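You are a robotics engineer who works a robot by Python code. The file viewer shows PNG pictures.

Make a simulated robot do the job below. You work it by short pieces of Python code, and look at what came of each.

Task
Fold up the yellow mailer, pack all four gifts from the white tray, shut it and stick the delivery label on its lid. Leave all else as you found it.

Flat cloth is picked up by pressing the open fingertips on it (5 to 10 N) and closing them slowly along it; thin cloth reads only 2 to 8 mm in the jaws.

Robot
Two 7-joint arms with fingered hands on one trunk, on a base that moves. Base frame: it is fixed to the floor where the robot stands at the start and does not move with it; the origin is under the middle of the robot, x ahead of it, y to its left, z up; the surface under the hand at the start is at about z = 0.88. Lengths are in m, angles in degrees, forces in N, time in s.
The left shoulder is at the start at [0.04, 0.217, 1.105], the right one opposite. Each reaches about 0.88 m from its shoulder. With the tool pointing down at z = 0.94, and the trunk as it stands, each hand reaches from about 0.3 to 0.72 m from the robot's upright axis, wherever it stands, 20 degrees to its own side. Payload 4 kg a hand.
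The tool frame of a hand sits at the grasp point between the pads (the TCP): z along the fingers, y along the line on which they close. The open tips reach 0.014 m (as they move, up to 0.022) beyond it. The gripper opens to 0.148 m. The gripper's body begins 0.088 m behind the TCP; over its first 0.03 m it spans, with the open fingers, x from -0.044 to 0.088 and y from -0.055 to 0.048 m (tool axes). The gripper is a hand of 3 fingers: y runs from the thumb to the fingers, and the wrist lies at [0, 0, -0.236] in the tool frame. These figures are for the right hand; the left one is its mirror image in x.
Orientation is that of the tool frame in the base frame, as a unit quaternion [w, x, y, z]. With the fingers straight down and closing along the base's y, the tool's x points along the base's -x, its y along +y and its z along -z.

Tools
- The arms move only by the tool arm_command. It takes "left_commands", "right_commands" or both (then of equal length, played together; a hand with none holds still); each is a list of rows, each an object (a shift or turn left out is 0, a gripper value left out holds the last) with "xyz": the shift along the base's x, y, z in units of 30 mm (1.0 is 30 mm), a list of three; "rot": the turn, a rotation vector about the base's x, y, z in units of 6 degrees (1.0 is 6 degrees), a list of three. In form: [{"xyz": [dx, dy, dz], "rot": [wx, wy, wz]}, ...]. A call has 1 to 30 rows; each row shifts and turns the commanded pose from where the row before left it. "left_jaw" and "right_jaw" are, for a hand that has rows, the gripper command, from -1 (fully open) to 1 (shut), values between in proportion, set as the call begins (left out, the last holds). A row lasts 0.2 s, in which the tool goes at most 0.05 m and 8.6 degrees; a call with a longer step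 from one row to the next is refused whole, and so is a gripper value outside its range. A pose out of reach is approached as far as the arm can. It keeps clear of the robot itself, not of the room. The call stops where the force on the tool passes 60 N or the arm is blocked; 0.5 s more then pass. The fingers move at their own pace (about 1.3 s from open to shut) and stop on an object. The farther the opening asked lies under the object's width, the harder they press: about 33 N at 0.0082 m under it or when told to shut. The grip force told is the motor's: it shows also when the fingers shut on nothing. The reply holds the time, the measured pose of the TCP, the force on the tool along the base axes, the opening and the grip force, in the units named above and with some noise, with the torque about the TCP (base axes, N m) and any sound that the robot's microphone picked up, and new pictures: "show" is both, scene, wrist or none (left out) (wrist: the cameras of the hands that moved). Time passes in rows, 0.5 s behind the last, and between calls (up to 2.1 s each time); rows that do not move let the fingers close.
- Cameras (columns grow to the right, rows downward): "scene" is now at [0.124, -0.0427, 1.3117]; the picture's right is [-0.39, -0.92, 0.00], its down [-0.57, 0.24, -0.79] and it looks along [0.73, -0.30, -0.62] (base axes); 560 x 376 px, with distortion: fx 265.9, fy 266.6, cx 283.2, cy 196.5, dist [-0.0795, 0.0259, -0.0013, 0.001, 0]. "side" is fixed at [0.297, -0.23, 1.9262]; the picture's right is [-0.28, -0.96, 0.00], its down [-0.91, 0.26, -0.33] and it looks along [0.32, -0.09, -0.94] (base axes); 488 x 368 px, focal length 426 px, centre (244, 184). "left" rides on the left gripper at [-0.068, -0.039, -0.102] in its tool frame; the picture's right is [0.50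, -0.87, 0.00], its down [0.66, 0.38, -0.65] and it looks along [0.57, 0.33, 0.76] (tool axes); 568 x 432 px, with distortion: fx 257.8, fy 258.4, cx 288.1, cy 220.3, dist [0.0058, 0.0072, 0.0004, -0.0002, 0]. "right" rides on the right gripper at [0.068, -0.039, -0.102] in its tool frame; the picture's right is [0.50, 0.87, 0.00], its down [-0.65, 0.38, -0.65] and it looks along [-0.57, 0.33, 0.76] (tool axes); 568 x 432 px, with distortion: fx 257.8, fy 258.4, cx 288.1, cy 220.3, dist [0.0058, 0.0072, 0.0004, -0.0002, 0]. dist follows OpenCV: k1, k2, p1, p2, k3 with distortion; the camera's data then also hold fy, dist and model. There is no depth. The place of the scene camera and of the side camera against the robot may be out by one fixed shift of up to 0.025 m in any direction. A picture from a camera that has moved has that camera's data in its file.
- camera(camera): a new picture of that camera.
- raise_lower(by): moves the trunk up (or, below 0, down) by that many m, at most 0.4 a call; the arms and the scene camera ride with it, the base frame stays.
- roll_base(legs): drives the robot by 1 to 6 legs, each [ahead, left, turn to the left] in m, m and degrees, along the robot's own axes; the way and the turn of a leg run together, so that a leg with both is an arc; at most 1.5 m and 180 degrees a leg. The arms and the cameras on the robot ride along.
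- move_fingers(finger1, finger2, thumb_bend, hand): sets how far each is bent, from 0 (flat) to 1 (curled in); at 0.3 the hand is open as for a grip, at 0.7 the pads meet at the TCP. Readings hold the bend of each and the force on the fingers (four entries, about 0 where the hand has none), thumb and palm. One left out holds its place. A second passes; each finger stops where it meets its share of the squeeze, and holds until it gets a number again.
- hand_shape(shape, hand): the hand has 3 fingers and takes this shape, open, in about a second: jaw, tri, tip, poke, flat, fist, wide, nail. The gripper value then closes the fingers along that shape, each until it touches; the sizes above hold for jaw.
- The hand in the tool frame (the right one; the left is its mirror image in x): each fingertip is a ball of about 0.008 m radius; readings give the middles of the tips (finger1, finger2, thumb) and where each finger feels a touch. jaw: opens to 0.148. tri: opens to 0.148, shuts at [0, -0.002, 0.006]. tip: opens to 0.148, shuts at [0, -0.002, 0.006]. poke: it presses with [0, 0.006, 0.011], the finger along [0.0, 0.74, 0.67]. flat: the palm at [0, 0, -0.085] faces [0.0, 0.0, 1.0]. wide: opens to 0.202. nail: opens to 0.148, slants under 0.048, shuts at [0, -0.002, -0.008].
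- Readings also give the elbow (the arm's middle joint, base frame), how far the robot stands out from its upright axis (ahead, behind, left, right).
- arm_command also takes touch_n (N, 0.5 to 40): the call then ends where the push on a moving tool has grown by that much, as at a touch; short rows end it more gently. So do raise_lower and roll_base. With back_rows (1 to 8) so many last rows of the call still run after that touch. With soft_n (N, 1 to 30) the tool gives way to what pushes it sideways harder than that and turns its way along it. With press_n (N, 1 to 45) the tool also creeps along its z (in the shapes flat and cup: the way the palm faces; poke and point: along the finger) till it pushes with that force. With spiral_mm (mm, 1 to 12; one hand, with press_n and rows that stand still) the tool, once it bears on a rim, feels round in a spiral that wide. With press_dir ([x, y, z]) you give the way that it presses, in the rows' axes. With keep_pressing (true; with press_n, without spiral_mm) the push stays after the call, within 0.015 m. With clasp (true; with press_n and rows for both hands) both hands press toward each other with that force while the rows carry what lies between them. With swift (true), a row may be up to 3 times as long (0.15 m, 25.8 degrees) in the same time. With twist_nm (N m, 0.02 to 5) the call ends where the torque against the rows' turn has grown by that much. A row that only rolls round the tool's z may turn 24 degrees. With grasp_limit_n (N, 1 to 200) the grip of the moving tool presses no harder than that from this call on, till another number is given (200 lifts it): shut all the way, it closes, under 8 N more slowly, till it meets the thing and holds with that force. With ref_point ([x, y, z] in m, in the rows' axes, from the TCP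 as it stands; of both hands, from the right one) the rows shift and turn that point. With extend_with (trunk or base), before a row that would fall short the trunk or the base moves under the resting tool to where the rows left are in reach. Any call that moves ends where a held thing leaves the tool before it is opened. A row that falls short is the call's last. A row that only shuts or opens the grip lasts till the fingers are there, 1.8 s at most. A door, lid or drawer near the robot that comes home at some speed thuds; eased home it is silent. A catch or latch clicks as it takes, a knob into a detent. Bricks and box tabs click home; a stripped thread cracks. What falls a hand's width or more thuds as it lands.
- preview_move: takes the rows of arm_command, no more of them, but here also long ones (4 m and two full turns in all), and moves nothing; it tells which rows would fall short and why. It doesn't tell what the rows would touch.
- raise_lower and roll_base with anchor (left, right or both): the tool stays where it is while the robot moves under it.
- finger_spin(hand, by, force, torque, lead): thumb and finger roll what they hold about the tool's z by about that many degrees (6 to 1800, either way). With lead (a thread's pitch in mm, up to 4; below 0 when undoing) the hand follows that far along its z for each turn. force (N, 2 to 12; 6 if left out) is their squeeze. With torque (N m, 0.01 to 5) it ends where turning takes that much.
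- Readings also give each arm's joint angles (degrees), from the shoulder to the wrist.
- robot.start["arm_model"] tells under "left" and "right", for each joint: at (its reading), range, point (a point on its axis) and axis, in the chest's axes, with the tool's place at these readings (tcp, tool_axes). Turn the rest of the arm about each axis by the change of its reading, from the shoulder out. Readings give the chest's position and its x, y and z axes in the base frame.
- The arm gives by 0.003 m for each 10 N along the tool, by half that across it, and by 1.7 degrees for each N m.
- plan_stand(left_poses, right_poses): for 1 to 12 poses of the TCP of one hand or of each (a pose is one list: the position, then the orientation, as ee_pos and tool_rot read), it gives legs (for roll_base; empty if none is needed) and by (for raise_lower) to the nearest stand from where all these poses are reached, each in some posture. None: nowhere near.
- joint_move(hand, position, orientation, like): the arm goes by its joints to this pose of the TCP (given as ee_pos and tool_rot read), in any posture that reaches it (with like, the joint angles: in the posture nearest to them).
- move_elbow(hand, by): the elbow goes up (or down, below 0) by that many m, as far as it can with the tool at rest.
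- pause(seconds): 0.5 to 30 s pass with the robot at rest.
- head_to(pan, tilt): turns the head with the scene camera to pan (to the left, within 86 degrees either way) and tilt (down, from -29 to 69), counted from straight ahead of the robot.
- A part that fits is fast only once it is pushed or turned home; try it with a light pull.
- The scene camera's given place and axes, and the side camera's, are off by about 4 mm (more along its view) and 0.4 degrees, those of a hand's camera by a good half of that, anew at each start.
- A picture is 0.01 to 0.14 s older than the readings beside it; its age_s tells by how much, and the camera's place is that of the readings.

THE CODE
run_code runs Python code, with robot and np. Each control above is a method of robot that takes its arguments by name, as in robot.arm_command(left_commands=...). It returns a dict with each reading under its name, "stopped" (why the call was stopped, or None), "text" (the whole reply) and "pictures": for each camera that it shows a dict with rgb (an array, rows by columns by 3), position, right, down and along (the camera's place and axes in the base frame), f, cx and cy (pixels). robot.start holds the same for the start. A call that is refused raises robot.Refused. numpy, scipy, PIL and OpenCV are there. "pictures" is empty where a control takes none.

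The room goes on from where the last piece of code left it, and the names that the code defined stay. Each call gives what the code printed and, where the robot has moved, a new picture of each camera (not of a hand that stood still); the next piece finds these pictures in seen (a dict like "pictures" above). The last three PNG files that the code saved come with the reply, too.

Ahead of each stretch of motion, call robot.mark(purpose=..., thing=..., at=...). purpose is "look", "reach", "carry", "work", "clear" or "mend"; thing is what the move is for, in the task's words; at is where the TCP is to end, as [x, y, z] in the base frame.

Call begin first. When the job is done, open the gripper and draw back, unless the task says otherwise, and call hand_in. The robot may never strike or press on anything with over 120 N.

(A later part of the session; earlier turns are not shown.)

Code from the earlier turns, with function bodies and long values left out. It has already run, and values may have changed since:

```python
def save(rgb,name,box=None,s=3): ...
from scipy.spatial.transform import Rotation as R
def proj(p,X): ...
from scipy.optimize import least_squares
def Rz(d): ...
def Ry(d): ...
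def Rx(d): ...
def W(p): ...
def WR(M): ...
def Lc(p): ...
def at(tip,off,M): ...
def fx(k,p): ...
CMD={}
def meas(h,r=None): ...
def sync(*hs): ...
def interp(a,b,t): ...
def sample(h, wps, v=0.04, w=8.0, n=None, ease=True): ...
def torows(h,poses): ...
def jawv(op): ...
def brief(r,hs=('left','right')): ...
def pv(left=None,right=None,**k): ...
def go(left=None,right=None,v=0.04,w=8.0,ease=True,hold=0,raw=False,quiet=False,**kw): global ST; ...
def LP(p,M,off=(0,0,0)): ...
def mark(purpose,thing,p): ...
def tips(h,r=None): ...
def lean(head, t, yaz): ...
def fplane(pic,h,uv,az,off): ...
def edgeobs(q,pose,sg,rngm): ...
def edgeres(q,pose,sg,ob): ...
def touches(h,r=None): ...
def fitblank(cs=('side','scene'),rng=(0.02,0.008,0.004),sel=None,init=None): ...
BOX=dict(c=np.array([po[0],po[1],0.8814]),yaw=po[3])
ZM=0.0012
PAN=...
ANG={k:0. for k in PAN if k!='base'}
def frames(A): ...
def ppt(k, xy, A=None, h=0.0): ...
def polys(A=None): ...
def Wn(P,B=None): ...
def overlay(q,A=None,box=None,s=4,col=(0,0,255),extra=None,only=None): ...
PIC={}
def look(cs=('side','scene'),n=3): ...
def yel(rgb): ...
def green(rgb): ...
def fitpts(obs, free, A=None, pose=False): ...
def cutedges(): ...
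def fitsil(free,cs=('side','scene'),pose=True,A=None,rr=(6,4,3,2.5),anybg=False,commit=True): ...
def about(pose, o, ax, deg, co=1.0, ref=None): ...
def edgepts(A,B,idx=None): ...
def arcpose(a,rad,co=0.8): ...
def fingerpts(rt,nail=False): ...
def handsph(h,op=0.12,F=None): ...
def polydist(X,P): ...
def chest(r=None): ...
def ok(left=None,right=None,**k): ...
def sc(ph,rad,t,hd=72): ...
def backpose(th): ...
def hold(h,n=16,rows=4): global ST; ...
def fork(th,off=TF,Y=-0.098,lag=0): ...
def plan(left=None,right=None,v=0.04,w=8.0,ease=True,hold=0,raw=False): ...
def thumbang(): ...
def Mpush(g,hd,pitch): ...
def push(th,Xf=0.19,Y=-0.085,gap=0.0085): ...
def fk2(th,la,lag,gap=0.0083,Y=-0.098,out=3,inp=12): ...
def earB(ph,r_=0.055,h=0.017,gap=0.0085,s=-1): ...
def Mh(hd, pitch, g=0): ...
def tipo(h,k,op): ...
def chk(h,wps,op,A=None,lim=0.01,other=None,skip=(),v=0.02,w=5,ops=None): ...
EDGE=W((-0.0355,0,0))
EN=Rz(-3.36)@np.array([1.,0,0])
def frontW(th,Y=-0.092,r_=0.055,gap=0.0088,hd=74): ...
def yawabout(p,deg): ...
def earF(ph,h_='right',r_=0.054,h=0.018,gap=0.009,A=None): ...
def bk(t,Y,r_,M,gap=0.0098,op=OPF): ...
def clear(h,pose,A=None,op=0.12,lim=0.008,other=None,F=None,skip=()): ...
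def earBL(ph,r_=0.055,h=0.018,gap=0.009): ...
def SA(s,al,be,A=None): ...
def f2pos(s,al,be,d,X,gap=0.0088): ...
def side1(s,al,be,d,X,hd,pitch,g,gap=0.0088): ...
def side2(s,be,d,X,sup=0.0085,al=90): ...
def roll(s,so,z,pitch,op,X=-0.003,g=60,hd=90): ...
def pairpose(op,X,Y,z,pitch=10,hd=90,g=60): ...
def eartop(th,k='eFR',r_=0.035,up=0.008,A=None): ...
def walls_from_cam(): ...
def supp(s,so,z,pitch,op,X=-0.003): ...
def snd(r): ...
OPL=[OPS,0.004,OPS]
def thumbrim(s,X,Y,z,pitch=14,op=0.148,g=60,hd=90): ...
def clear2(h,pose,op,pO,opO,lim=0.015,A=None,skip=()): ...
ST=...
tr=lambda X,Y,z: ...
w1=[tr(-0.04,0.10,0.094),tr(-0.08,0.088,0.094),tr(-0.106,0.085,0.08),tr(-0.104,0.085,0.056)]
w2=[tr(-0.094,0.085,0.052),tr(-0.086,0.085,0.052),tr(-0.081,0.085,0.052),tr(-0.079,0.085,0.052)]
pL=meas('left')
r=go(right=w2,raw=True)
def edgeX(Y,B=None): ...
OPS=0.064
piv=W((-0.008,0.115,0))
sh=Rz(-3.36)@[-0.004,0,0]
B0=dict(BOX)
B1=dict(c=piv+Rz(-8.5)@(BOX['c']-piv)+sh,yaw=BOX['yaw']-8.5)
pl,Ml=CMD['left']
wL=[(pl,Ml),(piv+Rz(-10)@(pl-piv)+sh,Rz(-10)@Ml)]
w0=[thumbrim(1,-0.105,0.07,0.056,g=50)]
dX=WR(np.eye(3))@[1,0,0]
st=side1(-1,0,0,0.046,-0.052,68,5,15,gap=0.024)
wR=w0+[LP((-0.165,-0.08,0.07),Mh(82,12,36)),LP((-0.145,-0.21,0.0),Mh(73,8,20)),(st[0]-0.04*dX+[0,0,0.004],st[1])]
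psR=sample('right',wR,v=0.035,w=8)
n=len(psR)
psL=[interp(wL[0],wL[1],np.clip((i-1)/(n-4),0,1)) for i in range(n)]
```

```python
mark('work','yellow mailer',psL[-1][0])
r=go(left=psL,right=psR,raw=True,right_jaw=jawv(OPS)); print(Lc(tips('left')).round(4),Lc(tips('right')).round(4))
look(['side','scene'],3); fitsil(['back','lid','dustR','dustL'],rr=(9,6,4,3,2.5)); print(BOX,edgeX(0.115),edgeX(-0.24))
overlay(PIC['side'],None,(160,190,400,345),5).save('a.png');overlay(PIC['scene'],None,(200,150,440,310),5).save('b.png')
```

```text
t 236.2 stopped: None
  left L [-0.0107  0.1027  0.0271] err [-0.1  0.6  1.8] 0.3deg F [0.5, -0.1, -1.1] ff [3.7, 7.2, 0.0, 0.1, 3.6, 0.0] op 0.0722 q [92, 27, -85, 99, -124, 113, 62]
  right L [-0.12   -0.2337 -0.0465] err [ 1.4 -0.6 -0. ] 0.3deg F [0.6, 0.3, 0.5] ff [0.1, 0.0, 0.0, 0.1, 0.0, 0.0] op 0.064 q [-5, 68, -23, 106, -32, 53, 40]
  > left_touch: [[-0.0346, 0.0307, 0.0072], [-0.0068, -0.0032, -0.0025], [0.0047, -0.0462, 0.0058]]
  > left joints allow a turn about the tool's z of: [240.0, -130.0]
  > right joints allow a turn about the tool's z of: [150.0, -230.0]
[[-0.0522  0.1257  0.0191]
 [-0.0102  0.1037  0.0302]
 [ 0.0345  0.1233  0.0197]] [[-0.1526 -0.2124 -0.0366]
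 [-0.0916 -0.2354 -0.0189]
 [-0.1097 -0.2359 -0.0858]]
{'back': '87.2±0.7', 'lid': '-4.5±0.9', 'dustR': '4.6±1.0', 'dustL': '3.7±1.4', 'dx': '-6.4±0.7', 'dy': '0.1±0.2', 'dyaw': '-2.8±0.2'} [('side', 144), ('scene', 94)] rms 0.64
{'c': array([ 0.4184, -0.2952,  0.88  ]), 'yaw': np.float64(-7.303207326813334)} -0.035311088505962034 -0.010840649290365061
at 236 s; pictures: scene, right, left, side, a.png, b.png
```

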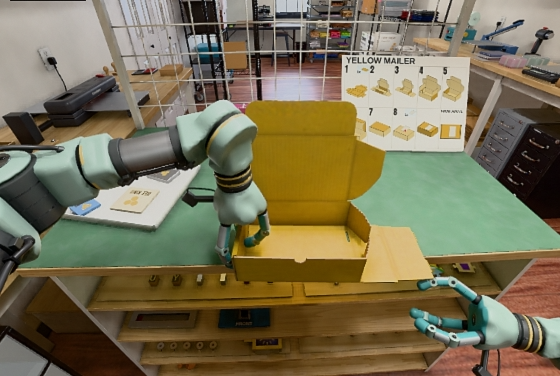

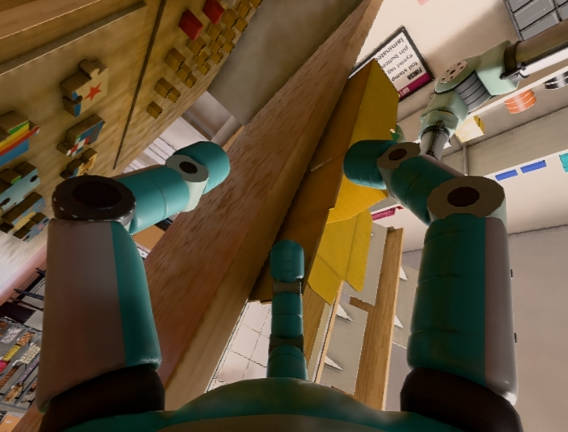

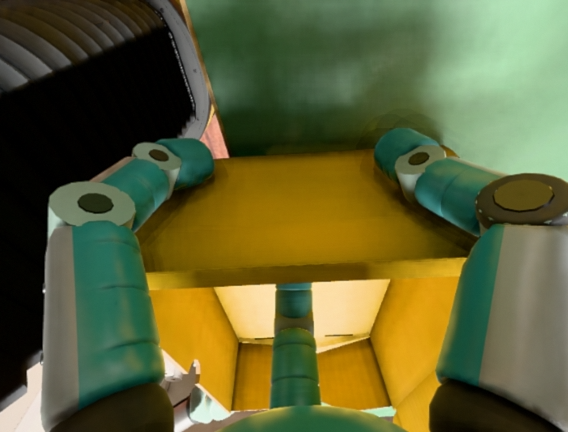

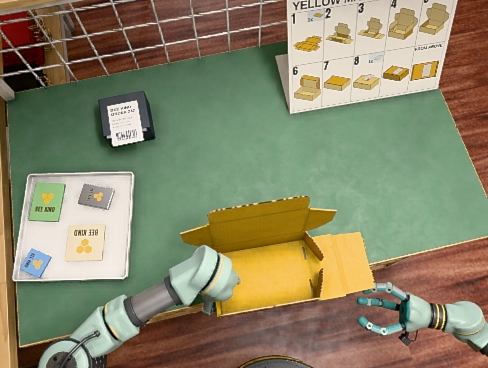

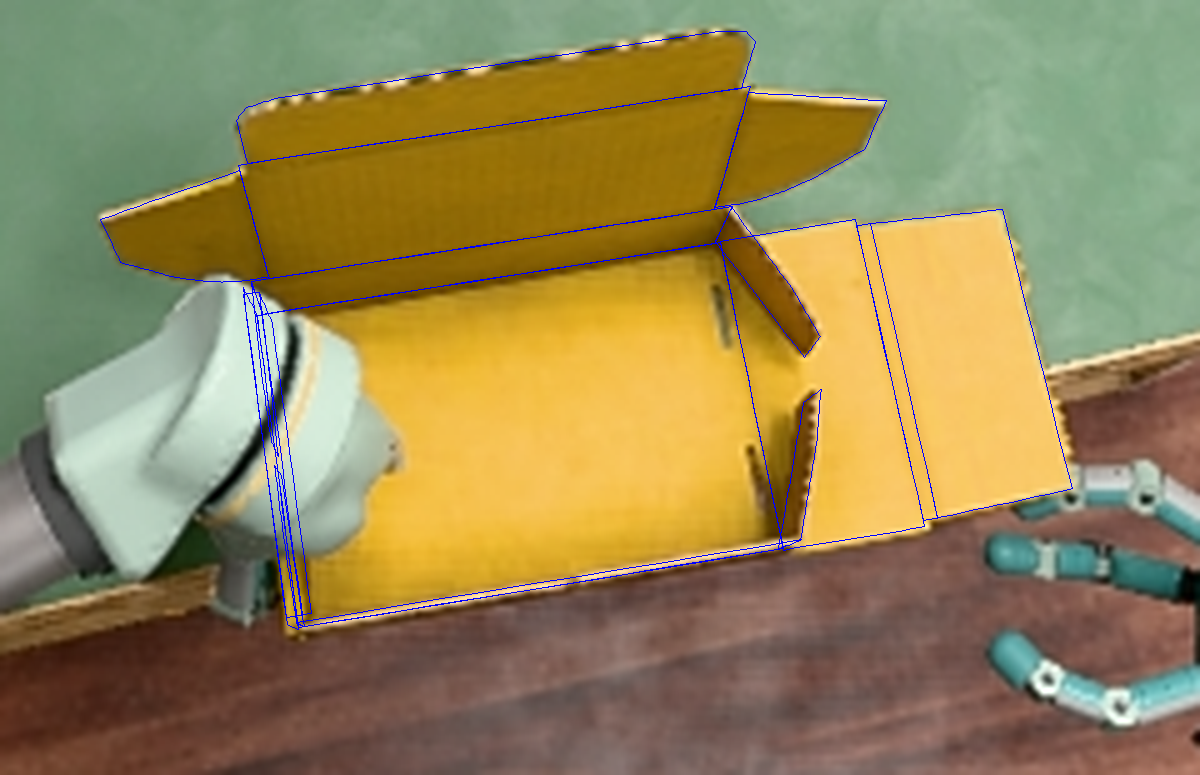

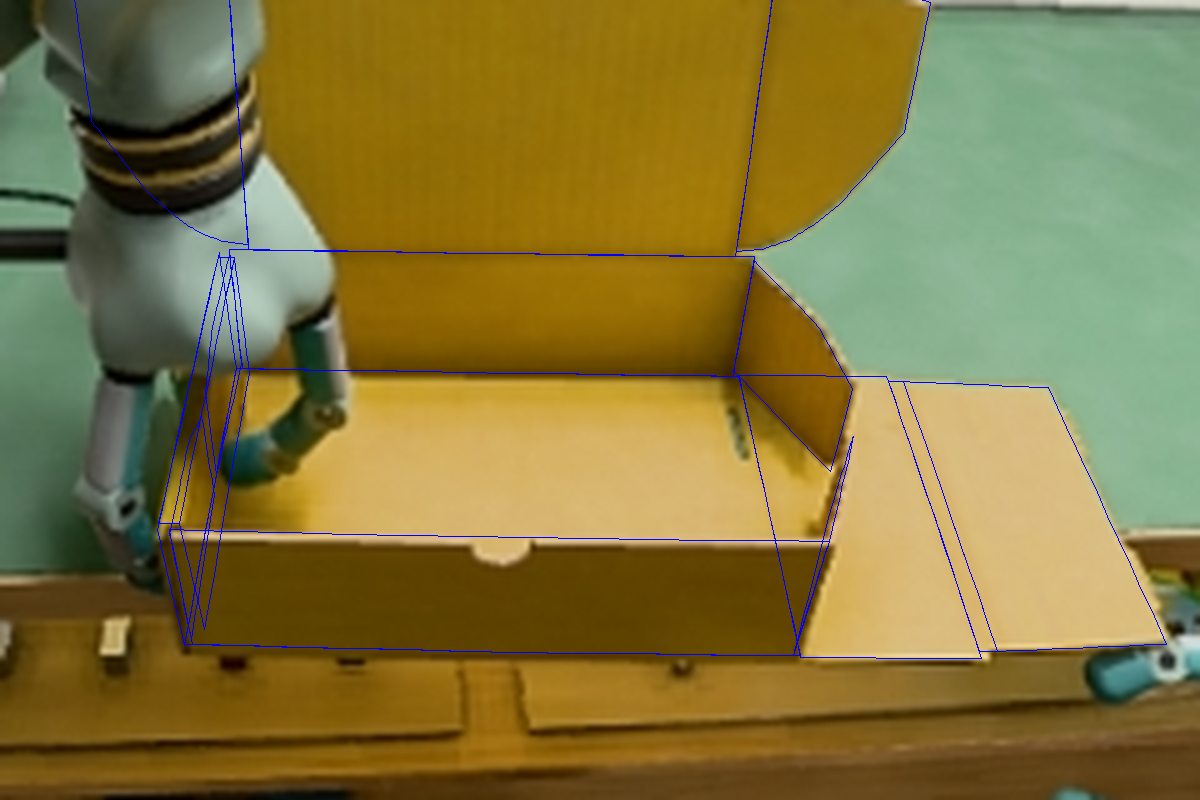

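```python
import inspect
print(PAN)
look(('side','scene','right','left'),2)
save(PIC['side']['rgb'],'a.png',None,2); save(PIC['scene']['rgb'],'b.png',None,2); save(PIC['right']['rgb'],'c.png',None,1.5)
```

```text
{'base': (None, None, None, [(-0.0737, -0.115), (0.0737, -0.115), (0.0737, 0.115), (-0.0737, 0.115)]), 'front': ('base', (-0.0737, 0), (0, 1), [(-0.0737, -0.1122), (-0.0737, 0.1122), (-0.1418, 0.1122), (-0.1418, -0.1122)]), 'back': ('base', (0.0737, 0), (0, -1), [(0.0737, -0.1122), (0.1415, -0.1122), (0.1415, 0.1122), (0.0737, 0.1122)]), 'lid': ('back', (0.1415, 0), (0, -1), [(0.1415, -0.1038), (0.2853, -0.1038), (0.2853, 0.1038), (0.1415, 0.1038)]), 'tuck': ('lid', (0.2853, 0), (0, -1), [(0.2853, -0.1), (0.332, -0.1), (0.343, -0.095), (0.3477, -0.084), (0.3477, 0.084), (0.343, 0.095), (0.332, 0.1), (0.2853, 0.1)]), 'eFL': ('front', (0, 0.1122), (1, 0), [(-0.0768, 0.1122), (-0.0768, 0.1817), (-0.1235, 0.1817), (-0.1365, 0.1575), (-0.1395, 0.1122)]), 'eBL': ('back', (0, 0.1122), (1, 0), [(0.0768, 0.1122), (0.0768, 0.1817), (0.1235, 0.1817), (0.1365, 0.1575), (0.1395, 0.1122)]), 'outL': ('base', (0, 0.115), (1, 0), [(-0.0745, 0.115), (0.0745, 0.115), (0.0745, 0.183), (-0.0745, 0.183)]), 'rimL': ('outL', (0, 0.183), (1, 0), [(-0.0715, 0.183), (0.0715, 0.183), (0.0715, 0.19), (-0.0715, 0.19)]), 'innL': ('rimL', (0, 0.19), (1, 0), [(-0.0714, 0.19), (0.0714, 0.19), (0.0683, 0.256), (-0.0683, 0.256)]), 'dustL': ('lid', (0, 0.1038), (1, 0), [(0.144, 0.1038), (0.146, 0.115), (0.151, 0.125), (0.159, 0.134), (0.17, 0.1435), (0.204, 0.1632), (0.2589, 0.1632), (0.2793, 0.1038)]), 'eFR': ('front', (0, -0.1122), (-1, 0), [(-0.0768, -0.1122), (-0.0768, -0.1817), (-0.1235, -0.1817), (-0.1365, -0.1575), (-0.1395, -0.1122)]), 'eBR': ('back', (0, -0.1122), (-1, 0), [(0.0768, -0.1122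), (0.0768, -0.1817), (0.1235, -0.1817), (0.1365, -0.1575), (0.1395, -0.1122)]), 'outR': ('base', (0, -0.115), (-1, 0), [(-0.0745, -0.115), (0.0745, -0.115), (0.0745, -0.183), (-0.0745, -0.183)]), 'rimR': ('outR', (0, -0.183), (-1, 0), [(-0.0715, -0.183), (0.0715, -0.183), (0.0715, -0.19), (-0.0715, -0.19)]), 'innR': ('rimR', (0, -0.19), (-1, 0), [(-0.0714, -0.19), (0.0714, -0.19), (0.0683, -0.256), (-0.0683, -0.256)]), 'dustR': ('lid', (0, -0.1038), (-1, 0), [(0.144, -0.1038), (0.146, -0.115), (0.151, -0.125), (0.159, -0.134), (0.17, -0.1435), (0.204, -0.1632), (0.2589, -0.1632), (0.2793, -0.1038)])}
at 236 s; pictures: a.png, b.png, c.png
```

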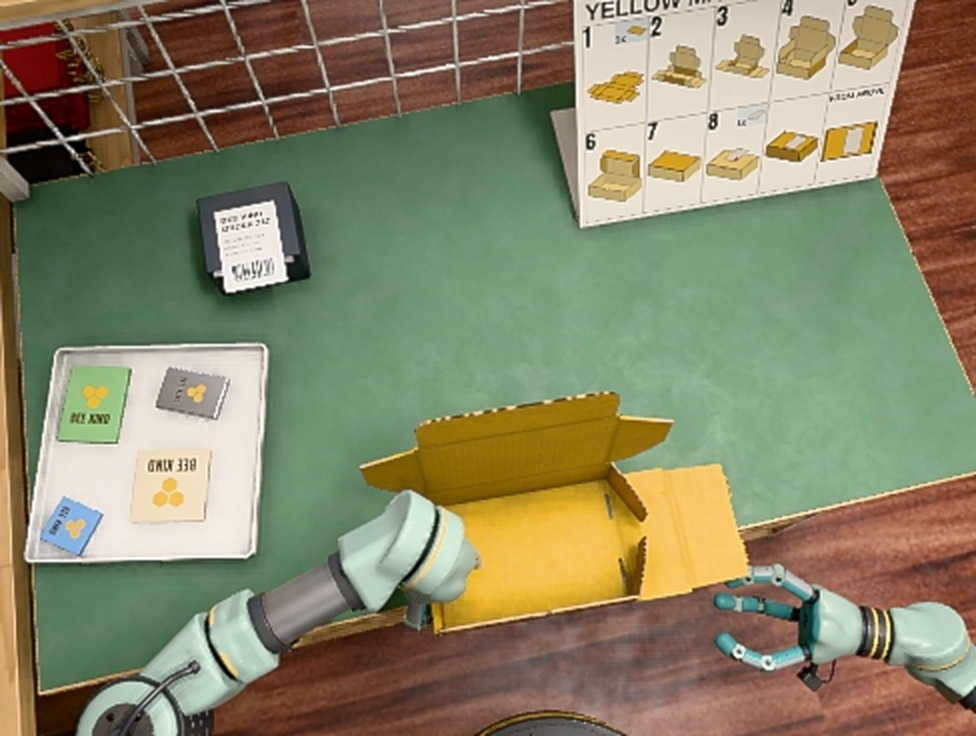

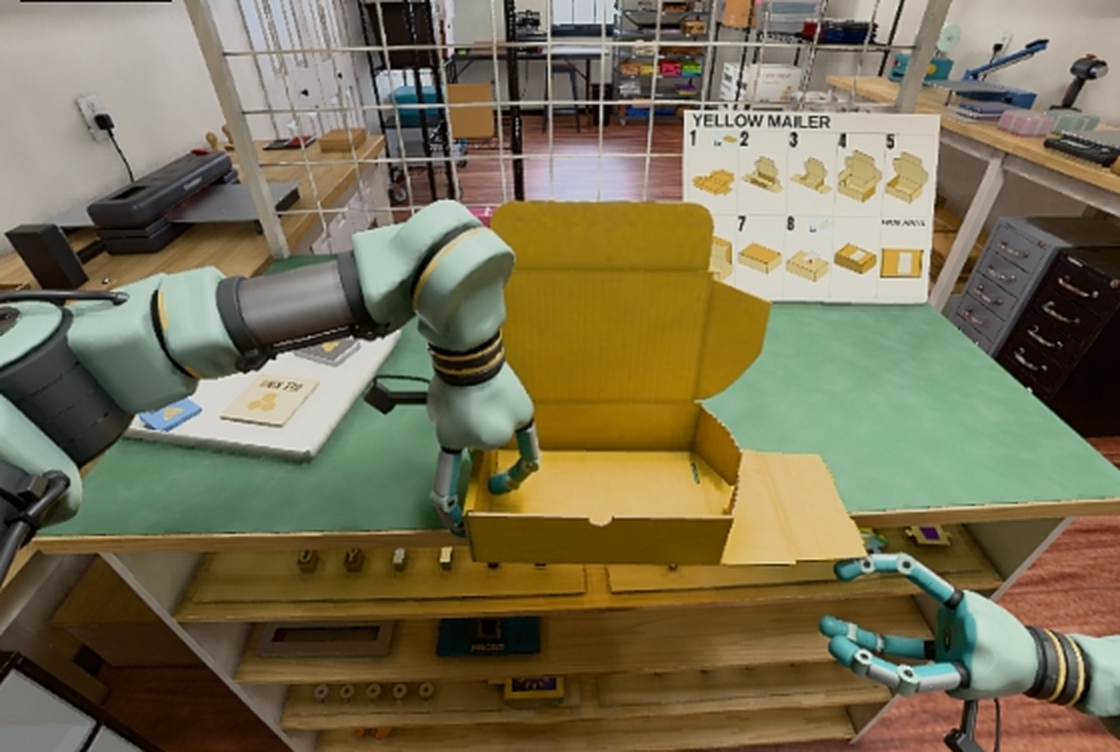

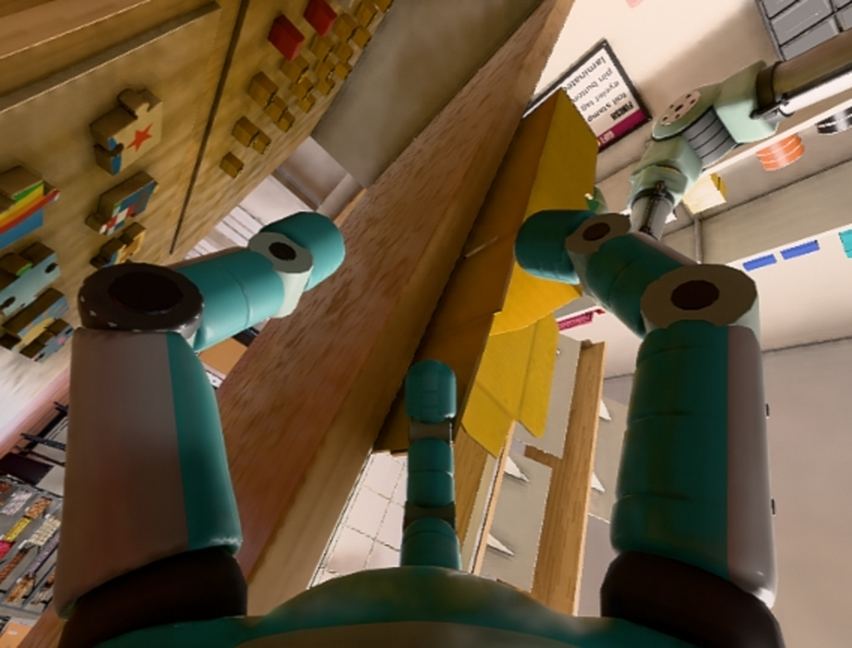

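```python
fitsil(['back','lid','dustR','dustL'],commit=False)
overlay(PIC['side'],None,(200,180,420,330),5).save('a.png')
print(Lc(tips('right')).round(4), ZM)
K0=side1(-1,0,0,0.046,-0.052,68,5,15,gap=0.016)
KK=[(0,0,.046,-.052,68,8,15),(14,3,.046,-.052,69,14,17),(35,8,.046,-.052,72,22,24),(52,15,.046,-.045,78,27,37),(68,24,.04,-.026,84,30,50),(82,37,.036,-.008,89,32,59)]
print(clear('right',K0,ANG,OPS,0.012))
for k in KK:
    p=side1(-1,*k); print(k,Lc(p[0]).round(3),clear('right',p,SA(-1,k[0],k[1]),OPS,0.012))
print(CMD['right'][0],K0[0],np.degrees(R.from_matrix(K0[1]@CMD['right'][1].T).magnitude()))
```

```text
{'back': '87.2±0.7', 'lid': '-4.5±0.8', 'dustR': '4.7±0.9', 'dustL': '3.5±1.4', 'dx': '-0.1±0.7', 'dy': '-0.0±0.2', 'dyaw': '0.0±0.2'} [('side', 143), ('scene', 95)] rms 0.65
[[-0.1356 -0.219  -0.0366]
 [-0.0736 -0.2389 -0.0189]
 [-0.0916 -0.2404 -0.0858]] 0.0012
{'f2m-innR': 0, 'f2d-innR': 2, 'f2T-innR': 7}
(0, 0, 0.046, -0.052, 68, 8, 15) [-0.082 -0.235 -0.035] {'f2m-innR': -5, 'f2d-innR': -7, 'f2T-innR': 0}
(14, 3, 0.046, -0.052, 69, 14, 17) [-0.082 -0.237 -0.002] {'f2m-innR': -2, 'f2d-innR': -3, 'f2T-innR': 0}
(35, 8, 0.046, -0.052, 72, 22, 24) [-0.08  -0.225  0.042] {'f2m-innR': 4, 'f2d-innR': 0, 'f2T-innR': 0}
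(52, 15, 0.046, -0.045, 78, 27, 37) [-0.065 -0.205  0.07 ] {'f2m-innR': 11, 'f2d-innR': 2, 'f2T-innR': 0}
(68, 24, 0.04, -0.026, 84, 30, 50) [-0.036 -0.173  0.08 ] {'f2d-innR': 3, 'f2T-innR': 0}
(82, 37, 0.036, -0.008, 89, 32, 59) [-0.009 -0.14   0.08 ] {'f1T-eFR': 10, 'thd-eBR': 3, 'thT-eBR': 0, 'f2d-innR': 4, 'f2T-innR': 0}
[ 0.2855 -0.5184  0.8335] [ 0.308  -0.5162  0.8375] 2.8252744906640928
at 236 s; pictures: a.png
```

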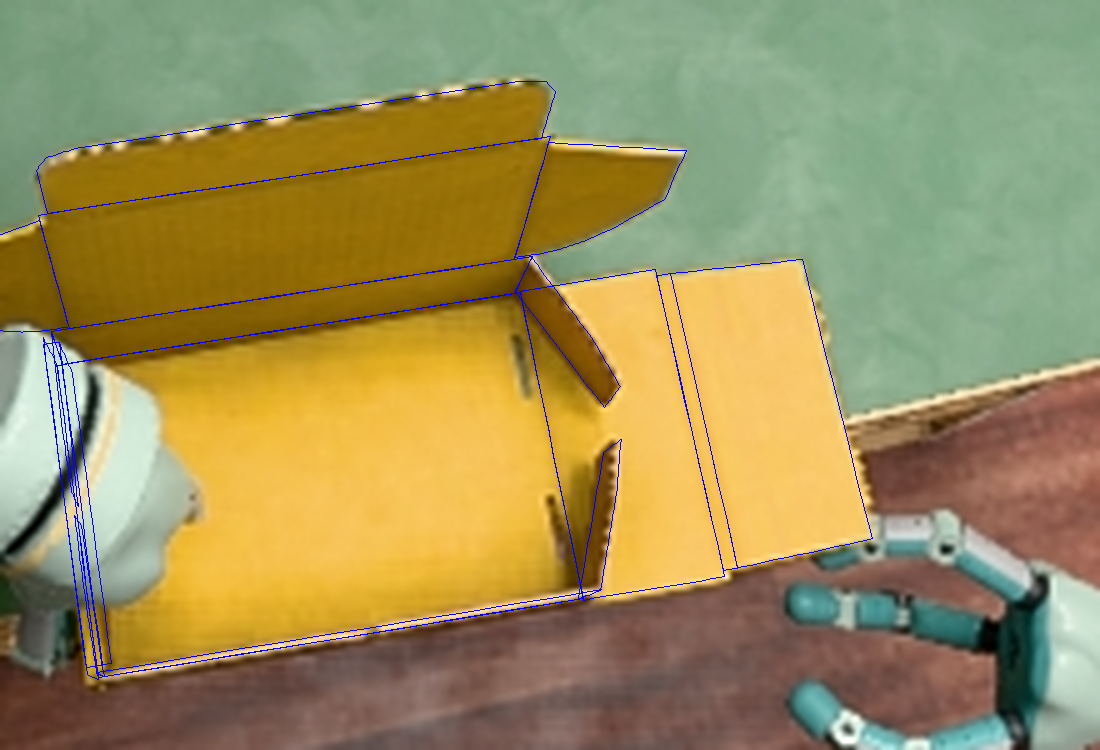

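```python
K0=side1(-1,0,0,0.046,-0.052,68,5,15,gap=0.021)
wps=[K0]+[side1(-1,*k) for k in KK[:3]]
ok(right=wps,v=0.014,w=4)
mark('work','right side wall of the yellow mailer',wps[-1][0])
r=go(right=wps,v=0.014,w=4,hold=2)
print(snd(r),touches('right'))
look(('side','scene','right'),2)
A=SA(-1,35,8)
overlay(PIC['side'],A,(200,180,420,330),5).save('a.png') if False else None
save(PIC['side']['rgb'],'a.png',(200,180,420,330),5); save(PIC['scene']['rgb'],'b.png',(220,150,480,330),4)
```

```text
preview 10 rows: every row is in reach
right fingertips at the last pose, as now bent (base frame): [[0.279, -0.485, 0.924], [0.339, -0.503, 0.95], [0.322, -0.523, 0.886]]
t 239.5 stopped: None
  left L [-0.0096  0.1027  0.027 ] err [-0.3  0.6  1.7] 0.3deg F [0.9, 0.2, 0.2] ff [4.6, 8.2, 0.1, 0.1, 4.2, 0.0] op 0.0717 q [92, 27, -85, 99, -124, 112, 62]
  right L [-0.0804 -0.2252  0.0422] err [-0.6  0.3  0.4] 0.4deg F [-0.1, -0.6, 0.0] ff [0.0, 0.6, 0.0, 0.0, 0.0, 0.1] op 0.0636 q [22, 81, -33, 120, -53, 44, 74]
  > left_mean force: [0.06, 0.59, -0.01]
  > left_touch: [[-0.0348, 0.0315, 0.006], [-0.0064, -0.0031, -0.0022], [0.0059, -0.0537, -0.0242]]
  > right_mean force: [-0.35, -0.34, -0.42]
  > right_touch: [-, [-0.0531, 0.0376, -0.0335], -]
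  > right joints allow a turn about the tool's z of: [100.0, -260.0]
[] [(1, [-0.0522, -0.2454, 0.1066], [-0.018, 0.0173, -0.0401])]
at 239 s; pictures: scene, right, side, a.png, b.png
```

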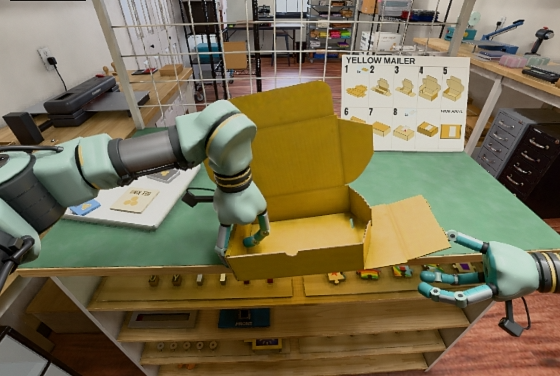

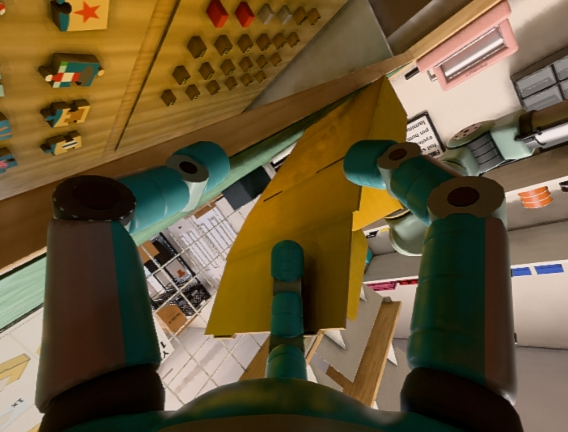

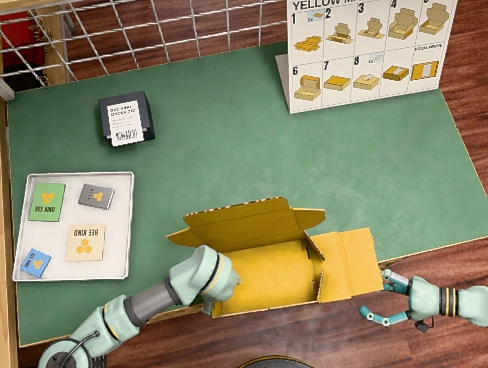

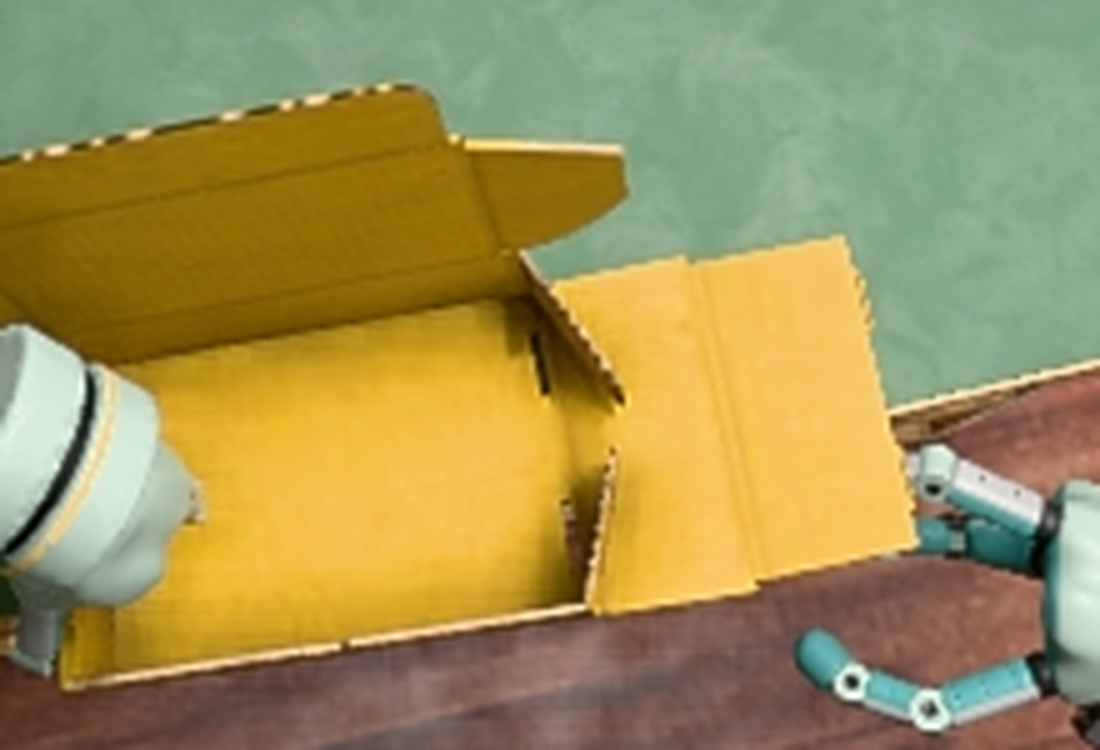

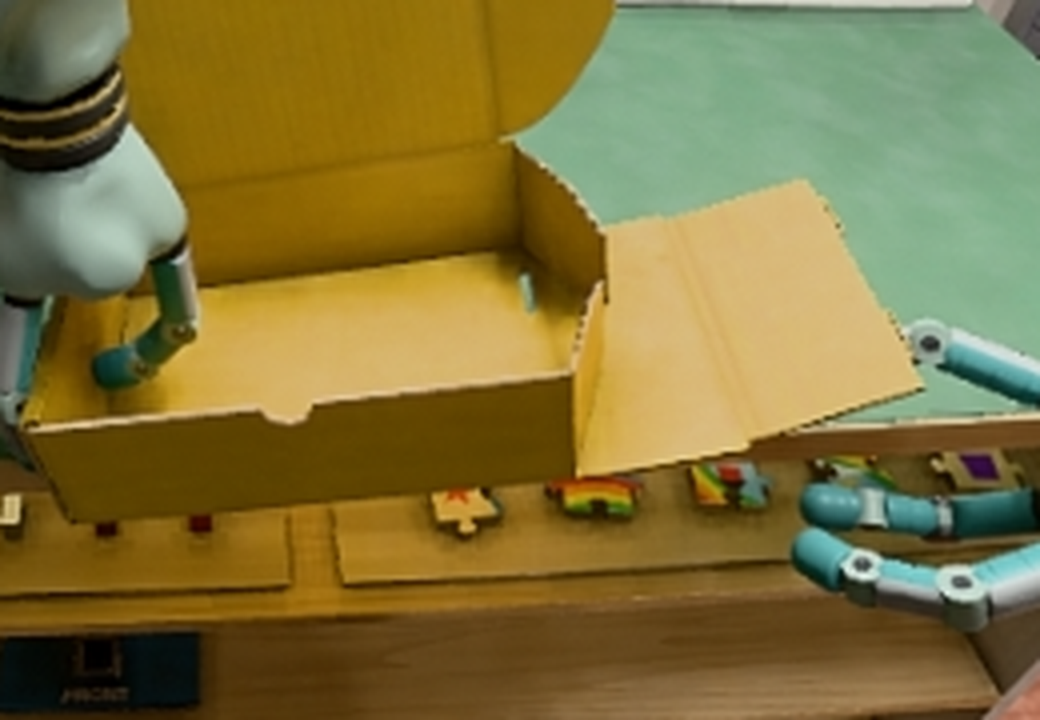

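```python
def Wn(P,B=None):
    B=B or BOX; P=np.asarray(P,float)
    if 'Rt' in B: P=P@B['Rt'].T
    return P@Rz(B['yaw']).T+B['c']
def fit6(obs,free,A=None):
    A=dict(A or ANG); x0=np.array([A[k] for k in free]+[0]*6,float); n=len(free)
    def st(v):
        a=dict(A,**dict(zip(free,v[:n])))
        for k in 'LR':
            if 'inn'+k in free and 'rim'+k not in free: a['rim'+k]=a['inn'+k]
        return a,dict(c=BOX['c']+v[n:n+3]/1000,yaw=BOX['yaw']+v[n+3],Rt=Rx(v[n+4])@Ry(v[n+5]))
    def f(v):
        a,B=st(v); return np.concatenate([proj(PIC[c],Wn(ppt(k,xy,a),B))[0]-uv for c,k,xy,uv in obs]+[0.01*(v-x0)])
    s=least_squares(f,x0,loss='soft_l1'); print(dict(zip(list(free)+['dx','dy','dz','dyaw','roll','pitch'],s.x.round(1).tolist())),'res',s.fun[:2*len(obs)].round(1).tolist()); return st(s.x)
def ov(q,A,B,box,s,name,**k):
    global BOX
    b=BOX; BOX=B
    try: overlay(q,A,box,s,**k).save(name)
    finally: BOX=b
sd=lambda x,y:np.array([200+x/5-0.5,180+y/5-0.5]); sc=lambda x,y:np.array([220+x/4-0.5,150+y/4-0.5])
obs=[('side','innR',(0.0683,-0.256),sd(841,236)),('side','innR',(-0.0683,-0.256),sd(918,545)),('side','outR',(0.0745,-0.183),sd(685,256)),('side','outR',(-0.0745,-0.183),sd(757,590)),
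('side','outR',(-0.0745,-0.115),sd(598,614)),('side','front',(-0.1418,-0.1122),sd(587,605)),('side','front',(-0.1418,0.1122),sd(75,684)),('side','back',(0.1415,-0.1122),sd(523,252)),('side','eBR',(0.1235,-0.1817),sd(622,398)),('side','eFR',(-0.1235,-0.1817),sd(613,452)),
('scene','innR',(0.0683,-0.256),sc(805,180)),('scene','innR',(-0.0683,-0.256),sc(924,388)),('scene','outR',(0.0745,-0.183),sc(662,216)),('scene','outR',(-0.0745,-0.183),sc(748,447)),
('scene','outR',(-0.0745,-0.115),sc(580,476)),('scene','front',(-0.1418,-0.1122),sc(571,373)),('scene','front',(-0.1418,0.1122),sc(34,430)),('scene','back',(0.1415,-0.1122),sc(514,143)),('scene','eBR',(0.1235,-0.1817),sc(606,238)),('scene','eFR',(-0.1235,-0.1817),sc(602,283)),('scene','base',(-0.0737,0.115),sc(70,521))]
A1,B1=fit6(obs,['front','back','eFR','eBR','outR','innR'])
ov(PIC['side'],A1,B1,(200,180,420,330),5,'a.png'); ov(PIC['scene'],A1,B1,(220,150,480,330),4,'b.png')
```

```text
{'front': 89.8, 'back': 86.6, 'eFR': 69.7, 'eBR': 63.7, 'outR': 7.6, 'innR': 3.5, 'dx': -6.7, 'dy': -1.7, 'dz': 25.2, 'dyaw': -1.1, 'roll': -11.9, 'pitch': 0.1} res [0.8, -0.0, 0.3, 0.3, -0.2, 0.4, -0.6, -0.3, 0.7, -0.3, 0.2, 0.3, -0.5, 0.2, -0.2, 0.4, -0.2, -1.8, 0.7, -1.3, 0.4, -0.4, 0.1, 0.0, -0.8, 0.2, -0.6, 0.2, 0.4, 0.5, 0.0, -0.1, -1.4, -0.2, 0.4, -0.1, -0.2, 0.5, -0.3, -0.3, 0.8, 0.2]
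at 239 s; pictures: a.png, b.png
```

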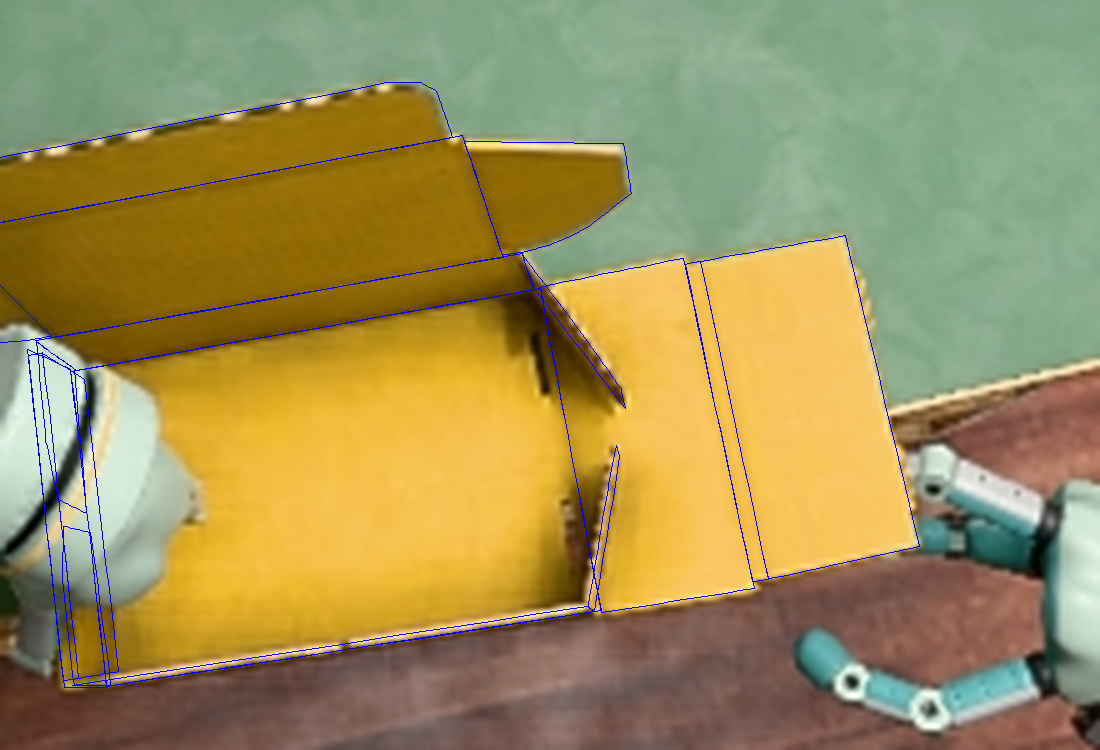

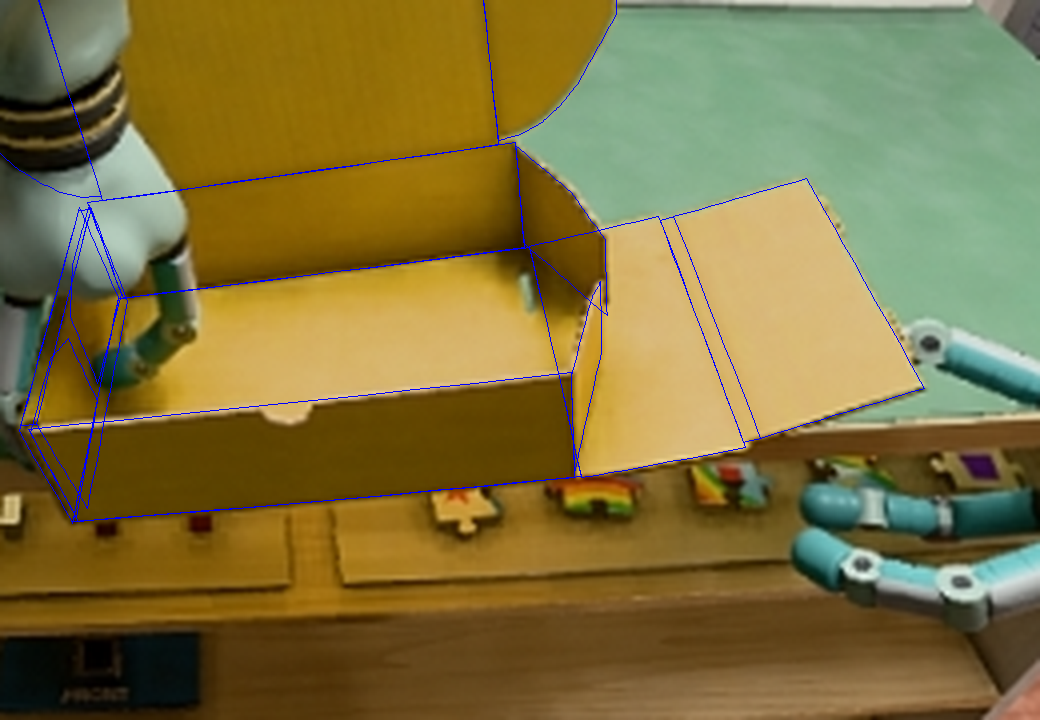

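```python
BOX0=dict(BOX)
BOX['c']=np.array([B1['c'][0],B1['c'][1]-0.002,0.88]); BOX['yaw']=B1['yaw']
ANG.update(front=89.5,back=86.6,eFR=69.7,eBR=63.7,outR=7.6,rimR=3.5,innR=3.5)
print(Lc(tips('right')).round(3),Lc(tips('left')).round(3),ST['left_bend'],[edgeX(y) for y in (0.115,0,-0.11,-0.25)])
M0=CMD['right'][1]; f2=tipo('right','f2',OPS)
w1=(at(W((-0.047,-0.268,0.020)),f2,M0),M0)
w2=LP((-0.03,-0.268,0.085),Mh(84,38,48),f2)
w3=supp(-1,0.115,0.058,45,OPS,X=-0.004)
w4=supp(-1,0.04,0.032,45,OPS,X=0)
for w in (w1,w2,w3,w4): print(Lc(w[0]).round(3),clear('right',w,ANG,OPS,0.015))
chk('right',[w1,w2,w3,w4],OPS,ANG,lim=0.008)
def earang(Y,Xb=0.0346,rb=0.0085):
    dx,dy=0.0737-Xb,Y+0.1122; d=np.hypot(dx,dy); return 180-(np.degrees(np.arctan2(dx,dy))-np.degrees(np.arcsin(rb/d))),np.sqrt(d*d-rb*rb)
for Y in (-0.13,-0.11,-0.09,-0.07,-0.06):
    e,rr=earang(Y); p=supp(-1,-Y-0.115,0.03,45,OPS,X=0); print(Y,round(e,1),round(rr,3),clear2('right',p,OPS,meas('left'),[0.085,0.09,0.085],0.008,dict(ANG,eFR=e,eBR=e)))
ok(right=[w1,w2,w3,w4,p])
```

```text
[[-0.105 -0.203  0.044]
 [-0.042 -0.212  0.07 ]
 [-0.057 -0.235  0.006]] [[-0.049  0.129  0.019]
 [-0.006  0.11   0.031]
 [ 0.037  0.129  0.02 ]] [0.48, 0.77, 0.47] [np.float64(-0.031073064489771318), np.float64(-0.02089847359295386), np.float64(-0.011166256213389337), np.float64(0.0012202022696927853)]
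[-0.075 -0.278 -0.008] {'f2d-innR': 10, 'f2T-innR': 8}
[-0.041 -0.296  0.058] {}
[-0.004 -0.22   0.076] {}
[-0.    -0.145  0.05 ] {'thd-eBR': 14, 'thT-eBR': 12}
right 19 steps; near: {'f2d-innR': (-1, 2), 'f2T-innR': (-4, 2)}
-0.13 76.9 0.042 {'f1d-eFR': 3, 'f1T-eFR': 0, 'thd-eBR': 2, 'thT-eBR': 0, 'f2T-other f2m': 125}
-0.11 105.8 0.038 {'f1d-eFR': 2, 'f1T-eFR': 0, 'thd-eBR': 3, 'thT-eBR': 0, 'f2T-other f2m': 105}
-0.09 130.5 0.044 {'f1d-eFR': 1, 'f1T-eFR': 0, 'thd-eBR': 2, 'thT-eBR': 1, 'f2T-other f2m': 85}
-0.07 145.7 0.057 {'f1m-eFR': 6, 'f1d-eFR': 1, 'f1T-eFR': 0, 'thm-eBR': 7, 'thd-eBR': 2, 'thT-eBR': 1, 'f2T-other f2m': 65}
-0.06 150.7 0.065 {'f1m-eFR': 4, 'f1d-eFR': 0, 'f1T-eFR': 0, 'thm-eBR': 6, 'thd-eBR': 2, 'thT-eBR': 1, 'f2T-other f2m': 55}
preview 14 rows: every row is in reach
right fingertips at the last pose, as now bent (base frame): [[0.37, -0.353, 0.911], [0.41, -0.316, 0.952], [0.438, -0.363, 0.91]]
at 239 s; pictures: scene, side
```

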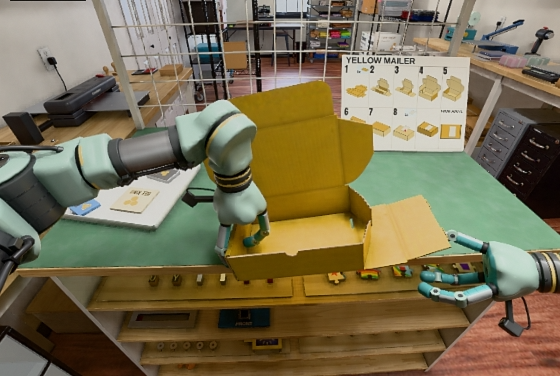

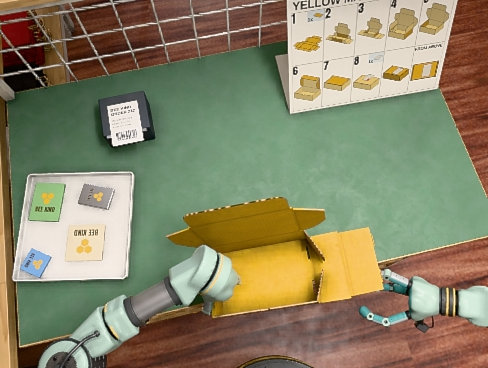

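```python
mark('mend','yellow mailer (hold its floor down)',meas('left')[0])
r=robot.move_fingers(hand='left',finger2=0.45); ST=r; brief(r)
print(Lc(tips('left')).round(4),ST['left_bend'],touches('left'),touches('right'))
look(('side','scene'),2)
ov(PIC['side'],A1,B1,(200,180,420,330),5,'a.png'); ov(PIC['scene'],A1,B1,(220,150,480,330),4,'b.png')
```

```text
t 241.7 stopped: None
  left L [-0.0052  0.1073  0.027 ] err [-0.   0.7  1.7] 0.5deg F [0.1, 0.8, 0.8] ff [0.4, 1.3, 0.1, 0.0, 0.1, 0.0] op 0.0698 q [92, 27, -85, 99, -124, 112, 62]
  right L [-0.0698 -0.222   0.0422] err [-0.5  0.3  0.4] 0.5deg F [0.4, -0.4, -0.1] ff [0.0, 0.5, 0.1, 0.0, 0.0, 0.0] op 0.0636 q [22, 81, -33, 120, -53, 44, 74]
  > left_mean force: [0.01, 0.45, 0.64]
  > left_touch: [[-0.0292, 0.0338, 0.0045], [0.0428, 0.0206, 0.0145], -]
  > right_mean force: [0.05, -0.25, -0.3]
  > right_touch: [-, [-0.0542, 0.0376, -0.0393], -]
[[-0.0473  0.1238  0.0192]
 [-0.0066  0.0614  0.0252]
 [ 0.0362  0.1298  0.0195]] [0.5, 0.5, 0.48] [(0, [-0.0488, 0.1168, 0.022], [0.0056, 0.0047, -0.0024]), (1, [-0.0031, 0.0592, 0.0152], [0.0031, -0.0023, 0.0102])] [(1, [-0.042, -0.2469, 0.1093], [-0.02, 0.0173, -0.0462])]
at 242 s; pictures: scene, side, a.png, b.png
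```

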